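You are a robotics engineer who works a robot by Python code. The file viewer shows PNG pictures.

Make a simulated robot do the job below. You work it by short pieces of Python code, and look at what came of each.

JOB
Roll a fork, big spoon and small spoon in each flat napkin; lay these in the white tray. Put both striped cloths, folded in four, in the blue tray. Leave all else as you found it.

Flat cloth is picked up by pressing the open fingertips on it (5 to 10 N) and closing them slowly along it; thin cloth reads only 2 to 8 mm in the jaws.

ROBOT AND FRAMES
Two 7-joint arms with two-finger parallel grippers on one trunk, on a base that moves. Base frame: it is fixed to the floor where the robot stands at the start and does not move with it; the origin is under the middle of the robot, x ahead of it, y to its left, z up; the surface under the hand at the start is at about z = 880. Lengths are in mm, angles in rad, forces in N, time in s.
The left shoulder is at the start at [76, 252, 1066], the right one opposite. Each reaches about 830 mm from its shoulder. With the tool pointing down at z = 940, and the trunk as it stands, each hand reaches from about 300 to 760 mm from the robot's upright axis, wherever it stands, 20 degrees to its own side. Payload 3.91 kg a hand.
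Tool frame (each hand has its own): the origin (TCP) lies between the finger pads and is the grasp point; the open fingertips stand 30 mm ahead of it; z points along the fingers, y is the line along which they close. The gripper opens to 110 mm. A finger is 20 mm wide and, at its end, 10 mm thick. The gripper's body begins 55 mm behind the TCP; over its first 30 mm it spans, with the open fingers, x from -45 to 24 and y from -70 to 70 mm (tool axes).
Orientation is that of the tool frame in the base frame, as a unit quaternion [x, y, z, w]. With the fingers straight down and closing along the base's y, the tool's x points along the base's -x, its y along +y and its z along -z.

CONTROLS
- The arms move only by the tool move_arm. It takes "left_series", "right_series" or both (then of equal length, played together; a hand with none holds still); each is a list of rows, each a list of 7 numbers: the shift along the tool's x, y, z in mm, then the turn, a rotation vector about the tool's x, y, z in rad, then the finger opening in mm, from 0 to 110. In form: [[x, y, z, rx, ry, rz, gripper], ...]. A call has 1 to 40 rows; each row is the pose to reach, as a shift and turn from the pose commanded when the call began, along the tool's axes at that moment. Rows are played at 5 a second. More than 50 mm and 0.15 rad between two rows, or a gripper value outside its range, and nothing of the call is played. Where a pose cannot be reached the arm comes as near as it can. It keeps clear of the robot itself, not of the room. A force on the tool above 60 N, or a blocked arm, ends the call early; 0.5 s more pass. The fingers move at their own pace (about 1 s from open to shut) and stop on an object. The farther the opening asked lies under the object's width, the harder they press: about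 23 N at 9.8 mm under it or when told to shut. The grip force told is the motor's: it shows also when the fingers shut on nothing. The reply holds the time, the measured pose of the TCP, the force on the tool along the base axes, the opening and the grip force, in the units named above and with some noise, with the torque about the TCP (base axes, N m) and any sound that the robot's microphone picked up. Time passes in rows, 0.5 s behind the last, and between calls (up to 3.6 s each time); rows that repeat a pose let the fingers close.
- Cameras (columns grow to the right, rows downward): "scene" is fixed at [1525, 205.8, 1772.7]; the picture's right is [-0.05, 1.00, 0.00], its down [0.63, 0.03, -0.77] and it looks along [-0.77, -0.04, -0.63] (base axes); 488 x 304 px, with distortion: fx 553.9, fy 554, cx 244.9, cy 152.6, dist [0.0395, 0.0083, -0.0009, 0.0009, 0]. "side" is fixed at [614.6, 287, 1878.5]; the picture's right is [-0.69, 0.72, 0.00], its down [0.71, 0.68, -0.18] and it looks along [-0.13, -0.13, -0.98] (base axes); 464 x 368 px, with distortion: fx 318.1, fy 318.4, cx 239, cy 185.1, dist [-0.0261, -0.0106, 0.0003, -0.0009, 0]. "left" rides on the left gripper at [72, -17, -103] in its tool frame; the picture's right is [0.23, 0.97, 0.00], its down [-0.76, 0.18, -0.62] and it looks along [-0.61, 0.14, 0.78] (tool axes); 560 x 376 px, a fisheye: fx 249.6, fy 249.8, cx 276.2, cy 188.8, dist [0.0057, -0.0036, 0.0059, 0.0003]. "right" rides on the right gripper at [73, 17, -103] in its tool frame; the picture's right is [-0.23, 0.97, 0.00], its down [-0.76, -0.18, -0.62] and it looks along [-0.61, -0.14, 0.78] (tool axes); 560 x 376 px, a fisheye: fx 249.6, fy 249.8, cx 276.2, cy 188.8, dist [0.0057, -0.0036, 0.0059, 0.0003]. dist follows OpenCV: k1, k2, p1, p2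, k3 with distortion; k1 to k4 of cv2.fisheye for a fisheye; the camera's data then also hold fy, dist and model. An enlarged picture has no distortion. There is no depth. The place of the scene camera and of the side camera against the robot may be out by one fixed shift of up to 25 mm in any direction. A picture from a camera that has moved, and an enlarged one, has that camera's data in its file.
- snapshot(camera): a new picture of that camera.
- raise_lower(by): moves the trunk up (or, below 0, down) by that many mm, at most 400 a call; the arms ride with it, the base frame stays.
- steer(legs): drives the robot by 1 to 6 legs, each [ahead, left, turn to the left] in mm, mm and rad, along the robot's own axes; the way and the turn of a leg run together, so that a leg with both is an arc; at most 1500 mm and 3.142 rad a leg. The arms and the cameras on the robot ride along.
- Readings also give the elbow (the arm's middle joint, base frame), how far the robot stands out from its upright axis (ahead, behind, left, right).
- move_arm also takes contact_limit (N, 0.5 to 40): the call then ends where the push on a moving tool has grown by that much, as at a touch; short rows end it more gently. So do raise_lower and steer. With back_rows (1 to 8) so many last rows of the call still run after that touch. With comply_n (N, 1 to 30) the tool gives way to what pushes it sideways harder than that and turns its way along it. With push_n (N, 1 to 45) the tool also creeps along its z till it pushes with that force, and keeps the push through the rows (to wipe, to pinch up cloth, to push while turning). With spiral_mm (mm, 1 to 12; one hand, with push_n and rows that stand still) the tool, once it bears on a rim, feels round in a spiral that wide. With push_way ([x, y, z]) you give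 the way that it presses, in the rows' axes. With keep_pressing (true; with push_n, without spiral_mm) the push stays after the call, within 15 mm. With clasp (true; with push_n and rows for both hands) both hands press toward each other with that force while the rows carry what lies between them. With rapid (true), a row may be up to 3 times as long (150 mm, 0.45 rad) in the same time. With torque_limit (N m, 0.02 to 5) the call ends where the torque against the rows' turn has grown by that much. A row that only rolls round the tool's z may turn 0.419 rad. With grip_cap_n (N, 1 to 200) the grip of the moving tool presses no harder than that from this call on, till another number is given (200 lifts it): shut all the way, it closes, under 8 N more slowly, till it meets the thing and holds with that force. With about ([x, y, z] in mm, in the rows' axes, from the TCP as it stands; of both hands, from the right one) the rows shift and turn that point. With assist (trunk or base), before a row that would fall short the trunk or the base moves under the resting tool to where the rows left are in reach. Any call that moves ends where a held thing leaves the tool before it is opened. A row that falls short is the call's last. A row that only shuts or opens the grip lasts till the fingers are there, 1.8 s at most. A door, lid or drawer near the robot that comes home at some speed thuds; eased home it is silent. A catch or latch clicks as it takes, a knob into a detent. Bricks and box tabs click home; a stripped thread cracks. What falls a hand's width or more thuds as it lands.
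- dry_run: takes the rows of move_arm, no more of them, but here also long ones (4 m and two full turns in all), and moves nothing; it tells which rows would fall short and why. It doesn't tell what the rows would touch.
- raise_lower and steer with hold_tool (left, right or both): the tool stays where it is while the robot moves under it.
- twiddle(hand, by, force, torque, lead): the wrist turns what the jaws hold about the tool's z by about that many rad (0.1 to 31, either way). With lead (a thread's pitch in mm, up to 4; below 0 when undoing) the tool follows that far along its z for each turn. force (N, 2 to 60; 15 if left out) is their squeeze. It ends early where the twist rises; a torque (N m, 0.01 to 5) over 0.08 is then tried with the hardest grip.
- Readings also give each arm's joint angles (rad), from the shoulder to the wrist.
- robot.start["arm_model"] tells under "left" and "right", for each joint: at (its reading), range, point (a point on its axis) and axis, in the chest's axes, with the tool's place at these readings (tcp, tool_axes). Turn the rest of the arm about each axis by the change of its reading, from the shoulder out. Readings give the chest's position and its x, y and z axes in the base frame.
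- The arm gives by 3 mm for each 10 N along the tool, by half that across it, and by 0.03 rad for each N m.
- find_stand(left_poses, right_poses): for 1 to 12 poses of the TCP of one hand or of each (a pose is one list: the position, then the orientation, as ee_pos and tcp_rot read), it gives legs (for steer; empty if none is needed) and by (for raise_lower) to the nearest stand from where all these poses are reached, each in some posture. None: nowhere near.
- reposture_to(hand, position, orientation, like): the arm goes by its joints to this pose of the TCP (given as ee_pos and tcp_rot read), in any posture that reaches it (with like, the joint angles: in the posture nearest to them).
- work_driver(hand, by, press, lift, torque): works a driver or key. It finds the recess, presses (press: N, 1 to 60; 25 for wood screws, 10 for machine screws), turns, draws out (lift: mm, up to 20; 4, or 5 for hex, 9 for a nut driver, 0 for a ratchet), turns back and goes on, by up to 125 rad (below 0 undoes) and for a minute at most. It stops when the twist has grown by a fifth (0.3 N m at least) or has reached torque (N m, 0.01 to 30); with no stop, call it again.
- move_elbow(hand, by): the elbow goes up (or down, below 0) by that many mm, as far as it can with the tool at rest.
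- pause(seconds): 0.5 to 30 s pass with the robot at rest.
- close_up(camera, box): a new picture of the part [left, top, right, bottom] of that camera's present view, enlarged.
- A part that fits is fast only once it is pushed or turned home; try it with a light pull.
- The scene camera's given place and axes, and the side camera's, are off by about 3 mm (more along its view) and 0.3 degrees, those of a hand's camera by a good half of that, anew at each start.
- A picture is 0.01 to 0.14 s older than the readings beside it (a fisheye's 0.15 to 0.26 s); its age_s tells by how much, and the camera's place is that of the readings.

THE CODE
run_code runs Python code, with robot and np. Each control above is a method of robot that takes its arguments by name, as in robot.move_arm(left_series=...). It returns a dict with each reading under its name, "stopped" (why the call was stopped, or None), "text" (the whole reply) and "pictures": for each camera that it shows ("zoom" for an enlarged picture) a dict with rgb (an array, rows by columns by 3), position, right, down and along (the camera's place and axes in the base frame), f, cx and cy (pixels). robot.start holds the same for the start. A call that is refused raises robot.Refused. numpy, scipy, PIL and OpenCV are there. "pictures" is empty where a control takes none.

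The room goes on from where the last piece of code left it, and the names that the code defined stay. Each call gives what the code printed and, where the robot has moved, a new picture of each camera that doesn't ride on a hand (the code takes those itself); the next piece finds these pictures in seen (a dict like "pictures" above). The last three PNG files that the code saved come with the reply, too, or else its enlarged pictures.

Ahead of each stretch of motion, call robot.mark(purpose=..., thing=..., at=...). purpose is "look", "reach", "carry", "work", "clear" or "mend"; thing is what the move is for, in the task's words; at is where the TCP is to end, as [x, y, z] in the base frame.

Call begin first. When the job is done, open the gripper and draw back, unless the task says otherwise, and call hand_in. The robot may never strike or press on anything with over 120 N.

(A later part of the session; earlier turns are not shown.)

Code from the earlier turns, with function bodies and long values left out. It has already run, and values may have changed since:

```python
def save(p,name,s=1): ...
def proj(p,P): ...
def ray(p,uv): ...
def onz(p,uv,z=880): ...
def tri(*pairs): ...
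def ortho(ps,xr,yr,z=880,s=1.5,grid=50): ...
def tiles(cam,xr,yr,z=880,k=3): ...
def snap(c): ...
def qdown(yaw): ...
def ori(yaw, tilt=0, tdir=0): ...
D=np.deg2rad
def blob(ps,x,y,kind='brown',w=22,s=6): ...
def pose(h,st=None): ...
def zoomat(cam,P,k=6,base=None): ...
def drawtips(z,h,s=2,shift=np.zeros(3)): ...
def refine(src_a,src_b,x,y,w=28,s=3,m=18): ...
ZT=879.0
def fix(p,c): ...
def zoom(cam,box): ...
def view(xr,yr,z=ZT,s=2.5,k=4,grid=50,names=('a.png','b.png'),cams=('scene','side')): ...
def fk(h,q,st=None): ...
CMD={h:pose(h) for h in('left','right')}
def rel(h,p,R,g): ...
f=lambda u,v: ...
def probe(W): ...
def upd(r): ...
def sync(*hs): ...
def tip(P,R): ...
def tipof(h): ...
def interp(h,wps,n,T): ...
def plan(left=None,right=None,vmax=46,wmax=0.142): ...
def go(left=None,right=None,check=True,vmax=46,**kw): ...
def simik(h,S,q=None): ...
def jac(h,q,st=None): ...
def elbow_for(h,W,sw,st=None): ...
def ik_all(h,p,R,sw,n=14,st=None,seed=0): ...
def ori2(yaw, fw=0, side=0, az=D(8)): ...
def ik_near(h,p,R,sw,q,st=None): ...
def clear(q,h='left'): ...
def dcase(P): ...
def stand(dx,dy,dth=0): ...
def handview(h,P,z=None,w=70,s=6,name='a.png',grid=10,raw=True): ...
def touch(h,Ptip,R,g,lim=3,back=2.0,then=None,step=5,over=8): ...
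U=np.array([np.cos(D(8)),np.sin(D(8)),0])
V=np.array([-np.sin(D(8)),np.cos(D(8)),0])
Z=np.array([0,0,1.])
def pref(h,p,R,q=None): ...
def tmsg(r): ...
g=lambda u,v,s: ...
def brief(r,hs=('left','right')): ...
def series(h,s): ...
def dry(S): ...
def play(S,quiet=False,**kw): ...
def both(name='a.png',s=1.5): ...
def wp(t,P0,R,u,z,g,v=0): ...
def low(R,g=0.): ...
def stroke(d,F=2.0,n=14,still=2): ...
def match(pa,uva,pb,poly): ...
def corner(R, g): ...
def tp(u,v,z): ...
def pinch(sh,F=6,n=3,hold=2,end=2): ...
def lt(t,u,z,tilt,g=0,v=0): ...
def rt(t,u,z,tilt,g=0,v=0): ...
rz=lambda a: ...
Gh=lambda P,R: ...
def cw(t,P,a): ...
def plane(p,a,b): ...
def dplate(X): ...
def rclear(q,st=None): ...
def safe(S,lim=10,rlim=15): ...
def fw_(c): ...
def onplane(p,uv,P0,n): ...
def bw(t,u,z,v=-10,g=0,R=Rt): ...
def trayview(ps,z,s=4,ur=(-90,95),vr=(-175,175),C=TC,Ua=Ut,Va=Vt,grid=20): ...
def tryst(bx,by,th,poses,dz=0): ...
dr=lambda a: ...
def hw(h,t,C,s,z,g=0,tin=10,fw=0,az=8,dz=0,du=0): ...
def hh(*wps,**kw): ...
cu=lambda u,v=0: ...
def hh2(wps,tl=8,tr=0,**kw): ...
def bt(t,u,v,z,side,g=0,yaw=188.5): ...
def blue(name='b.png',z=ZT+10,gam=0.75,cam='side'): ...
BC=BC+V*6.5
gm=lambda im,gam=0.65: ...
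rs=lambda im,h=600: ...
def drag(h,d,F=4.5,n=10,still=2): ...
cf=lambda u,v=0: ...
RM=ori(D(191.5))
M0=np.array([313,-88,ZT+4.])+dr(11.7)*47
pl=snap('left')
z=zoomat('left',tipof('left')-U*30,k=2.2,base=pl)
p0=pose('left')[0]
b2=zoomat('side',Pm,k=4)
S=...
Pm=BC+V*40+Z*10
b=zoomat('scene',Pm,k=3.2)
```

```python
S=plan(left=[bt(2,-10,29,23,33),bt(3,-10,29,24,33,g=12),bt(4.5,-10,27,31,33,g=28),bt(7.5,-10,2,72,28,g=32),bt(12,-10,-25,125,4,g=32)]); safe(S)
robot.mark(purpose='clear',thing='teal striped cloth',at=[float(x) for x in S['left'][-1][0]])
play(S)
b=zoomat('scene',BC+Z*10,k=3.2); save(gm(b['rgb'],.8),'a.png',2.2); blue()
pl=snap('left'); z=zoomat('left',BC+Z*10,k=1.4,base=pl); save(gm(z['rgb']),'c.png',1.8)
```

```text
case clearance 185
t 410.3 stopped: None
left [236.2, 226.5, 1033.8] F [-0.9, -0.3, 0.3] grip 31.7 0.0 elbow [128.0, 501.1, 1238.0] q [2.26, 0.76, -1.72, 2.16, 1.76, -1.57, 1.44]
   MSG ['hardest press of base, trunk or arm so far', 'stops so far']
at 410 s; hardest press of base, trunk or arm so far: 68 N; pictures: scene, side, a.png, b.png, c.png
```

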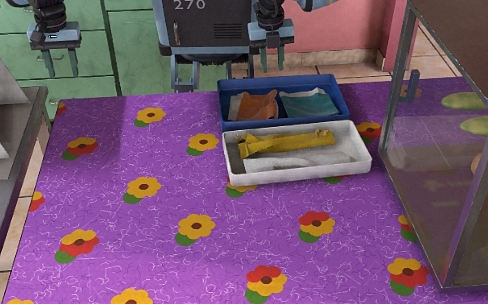

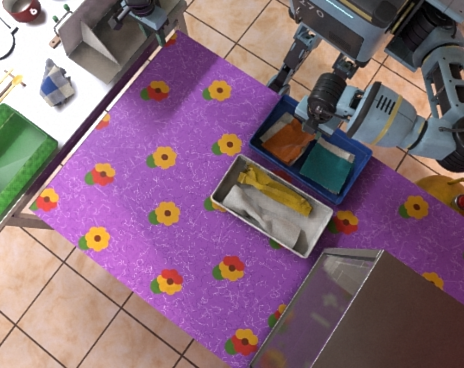

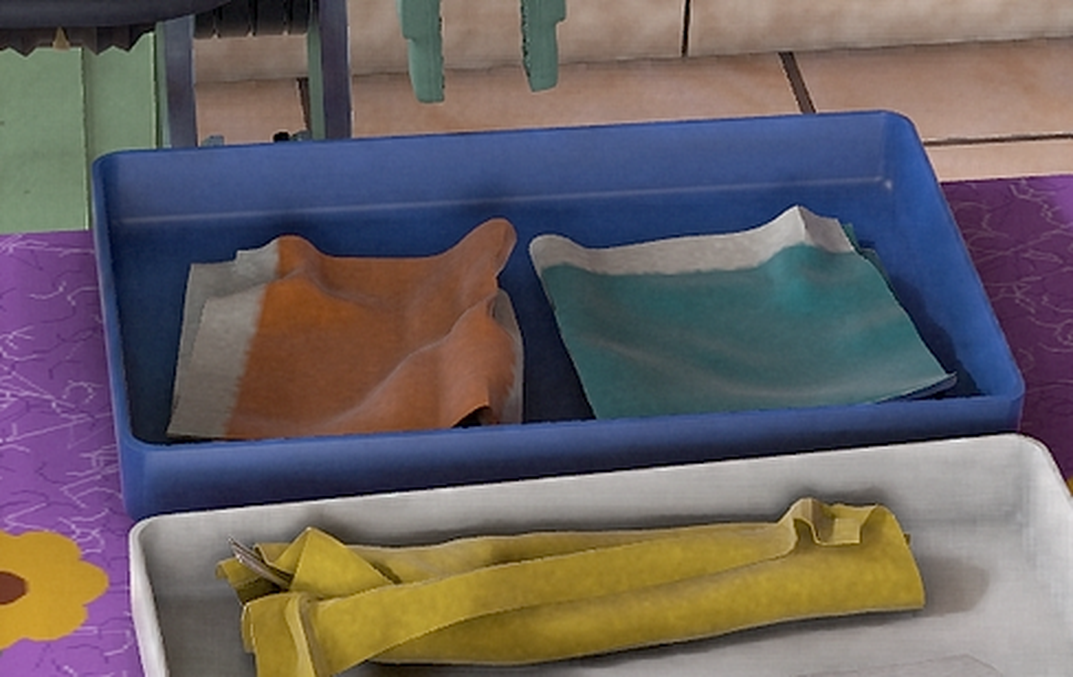

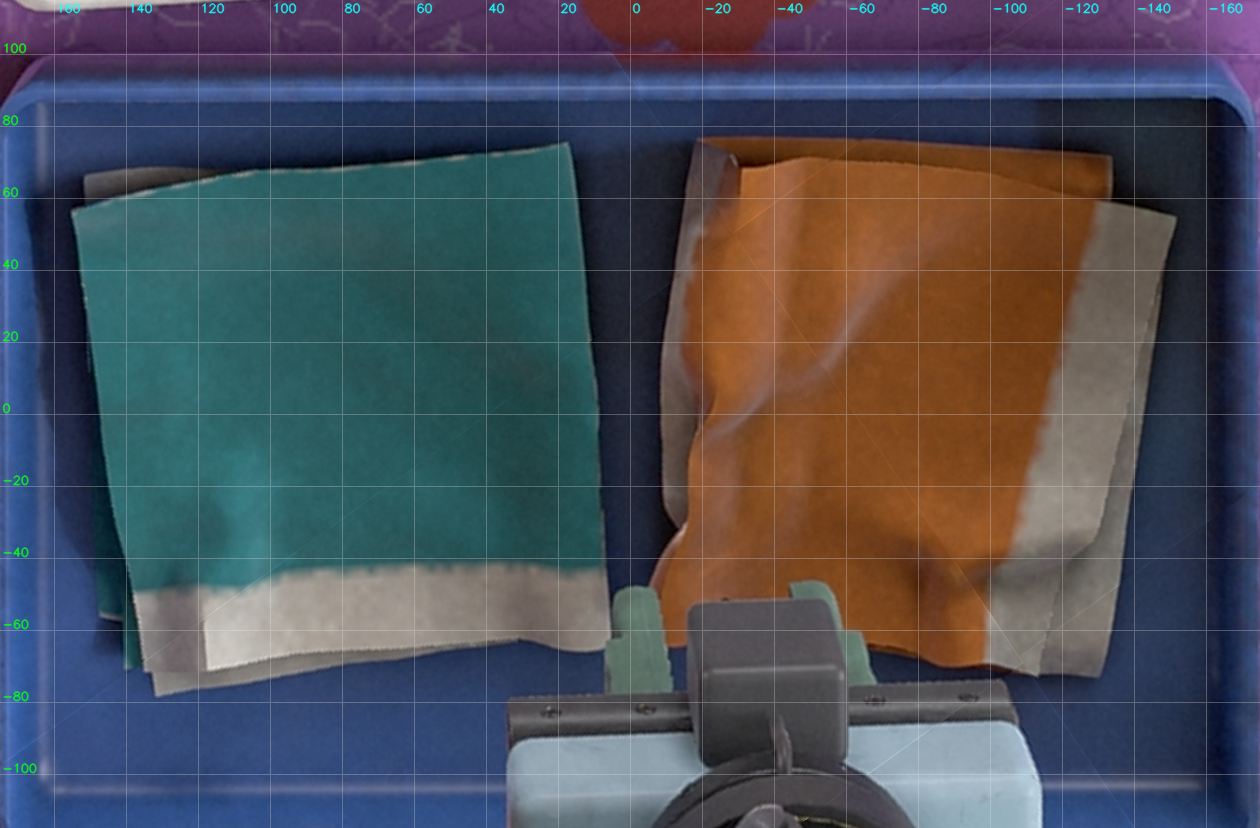

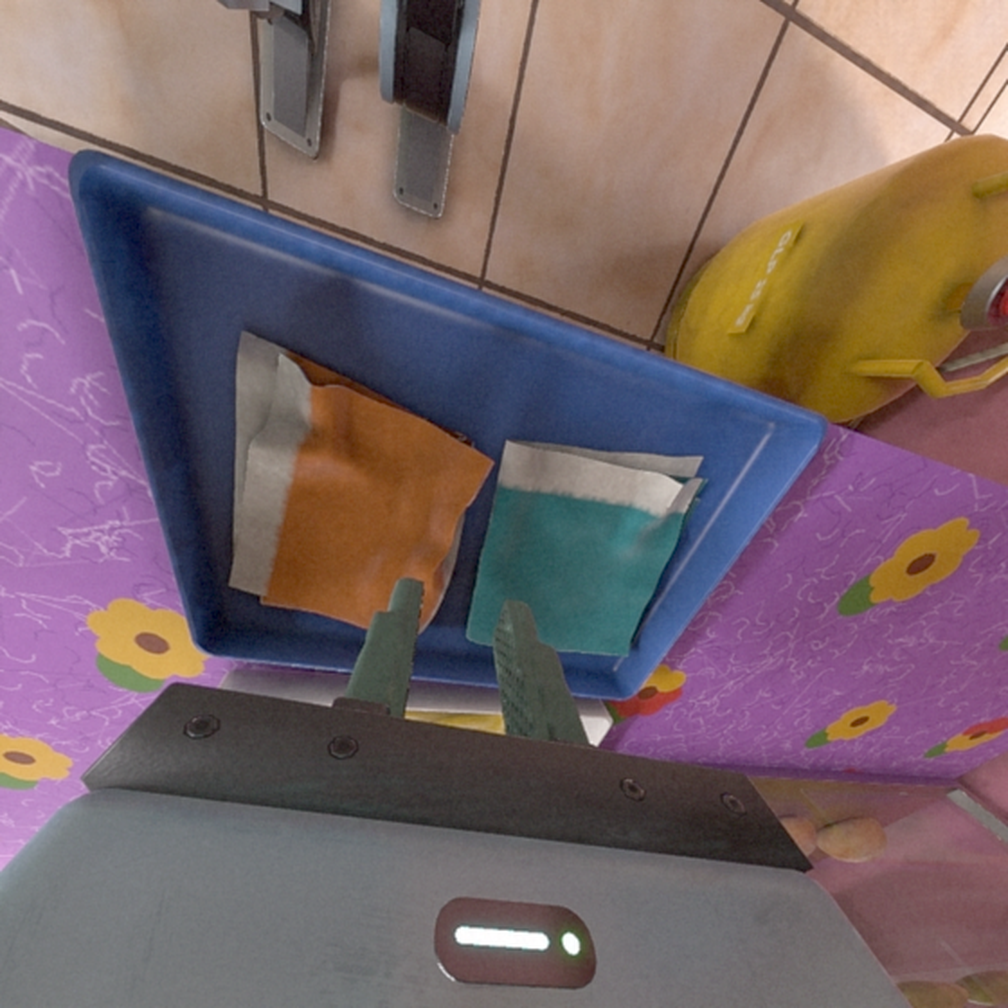

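```python
S=plan(left=[(6,np.array([230,250,1110.]),CMD['left'][1],60)])
print(safe(S))
```

```text
case clearance 226
{'left': [(array([ 235.52154484,  227.97776061, 1043.26566806]), Rotation.from_matrix(array([[-9.89018822e-01, -1.47470405e-01, -9.70822476e-03],
                            [-1.47788361e-01,  9.86603712e-01,  6.90776085e-02],
                            [-6.08732344e-04,  6.97538176e-02, -9.97564050e-01]])), 36.666666666666664), (array([ 234.41723587,  232.38220849, 1056.61253445]), Rotation.from_matrix(array([[-9.89018822e-01, -1.47470405e-01, -9.70822476e-03],
                            [-1.47788361e-01,  9.86603712e-01,  6.90776085e-02],
                            [-6.08732344e-04,  6.97538176e-02, -9.97564050e-01]])), 41.333333333333336), (array([ 232.98163421,  238.10799073, 1073.96346075]), Rotation.from_matrix(array([[-9.89018822e-01, -1.47470405e-01, -9.70822476e-03],
                            [-1.47788361e-01,  9.86603712e-01,  6.90776085e-02],
                            [-6.08732344e-04,  6.97538176e-02, -9.97564050e-01]])), 46.0), (array([ 231.54603255,  243.83377297, 1091.31438706]), Rotation.from_matrix(array([[-9.89018822e-01, -1.47470405e-01, -9.70822476e-03],
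                            [-1.47788361e-01,  9.86603712e-01,  6.90776085e-02],
                            [-6.08732344e-04,  6.97538176e-02, -9.97564050e-01]])), 50.66666666666667), (array([ 230.44172359,  248.23822085, 1104.66125345]), Rotation.from_matrix(array([[-9.89018822e-01, -1.47470405e-01, -9.70822476e-03],
                            [-1.47788361e-01,  9.86603712e-01,  6.90776085e-02],
                            [-6.08732344e-04,  6.97538176e-02, -9.97564050e-01]])), 55.333333333333336), (array([ 230.,  250., 1110.]), Rotation.from_matrix(array([[-9.89018822e-01, -1.47470405e-01, -9.70822476e-03],
                            [-1.47788361e-01,  9.86603712e-01,  6.90776085e-02],
                            [-6.08732344e-04,  6.97538176e-02, -9.97564050e-01]])), 60.0)]}
at 410 s; hardest press of base, trunk or arm so far: 68 N; pictures: scene, side
```

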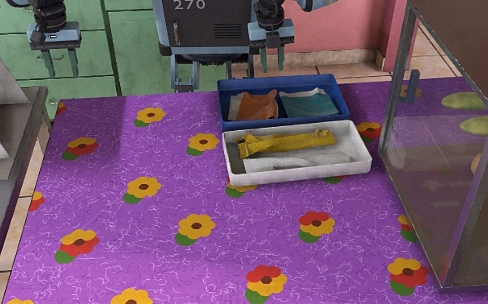

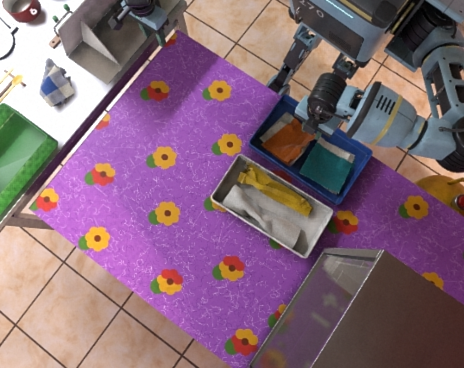

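```python
robot.mark(purpose='clear',thing='striped cloths in the blue tray',at=[230,250,1110])
r=play(S)
z1=robot.close_up(camera='side',box=[200,90,390,270])
z2=robot.close_up(camera='scene',box=[200,60,390,200])
from PIL import Image
Image.fromarray(z1['pictures']['zoom']['rgb']).save('f1.png')
Image.fromarray(z2['pictures']['zoom']['rgb']).save('f2.png')
```

```text
t 412.0 stopped: None
left [230.5, 249.8, 1106.1] F [-0.6, -0.5, 0.1] grip 59.6 0.0 elbow [102.0, 515.0, 1267.0] q [2.39, 0.83, -1.63, 2.13, 1.92, -1.7, 1.38]
   MSG ['hardest press of base, trunk or arm so far', 'stops so far']
at 412 s; hardest press of base, trunk or arm so far: 68 N; pictures: scene, side, f1.png, f2.png
```

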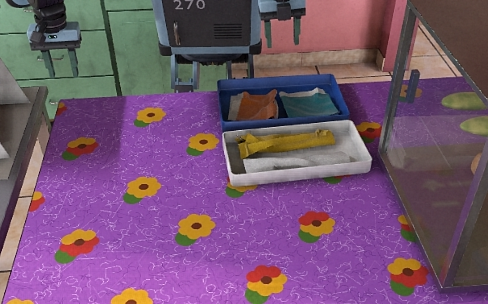

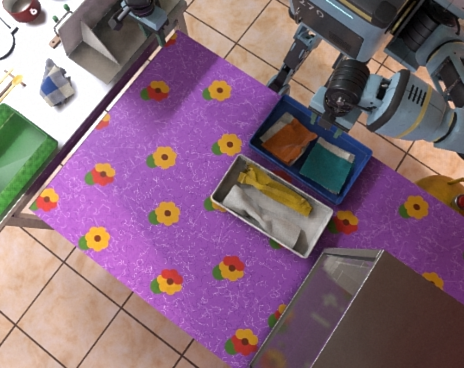

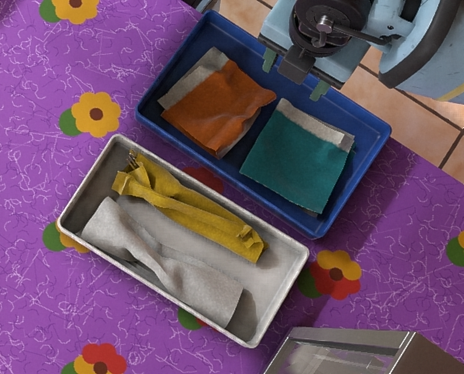

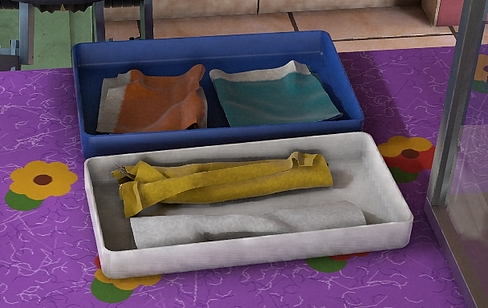

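Request:
hand_in()

```text
Handed in.
```

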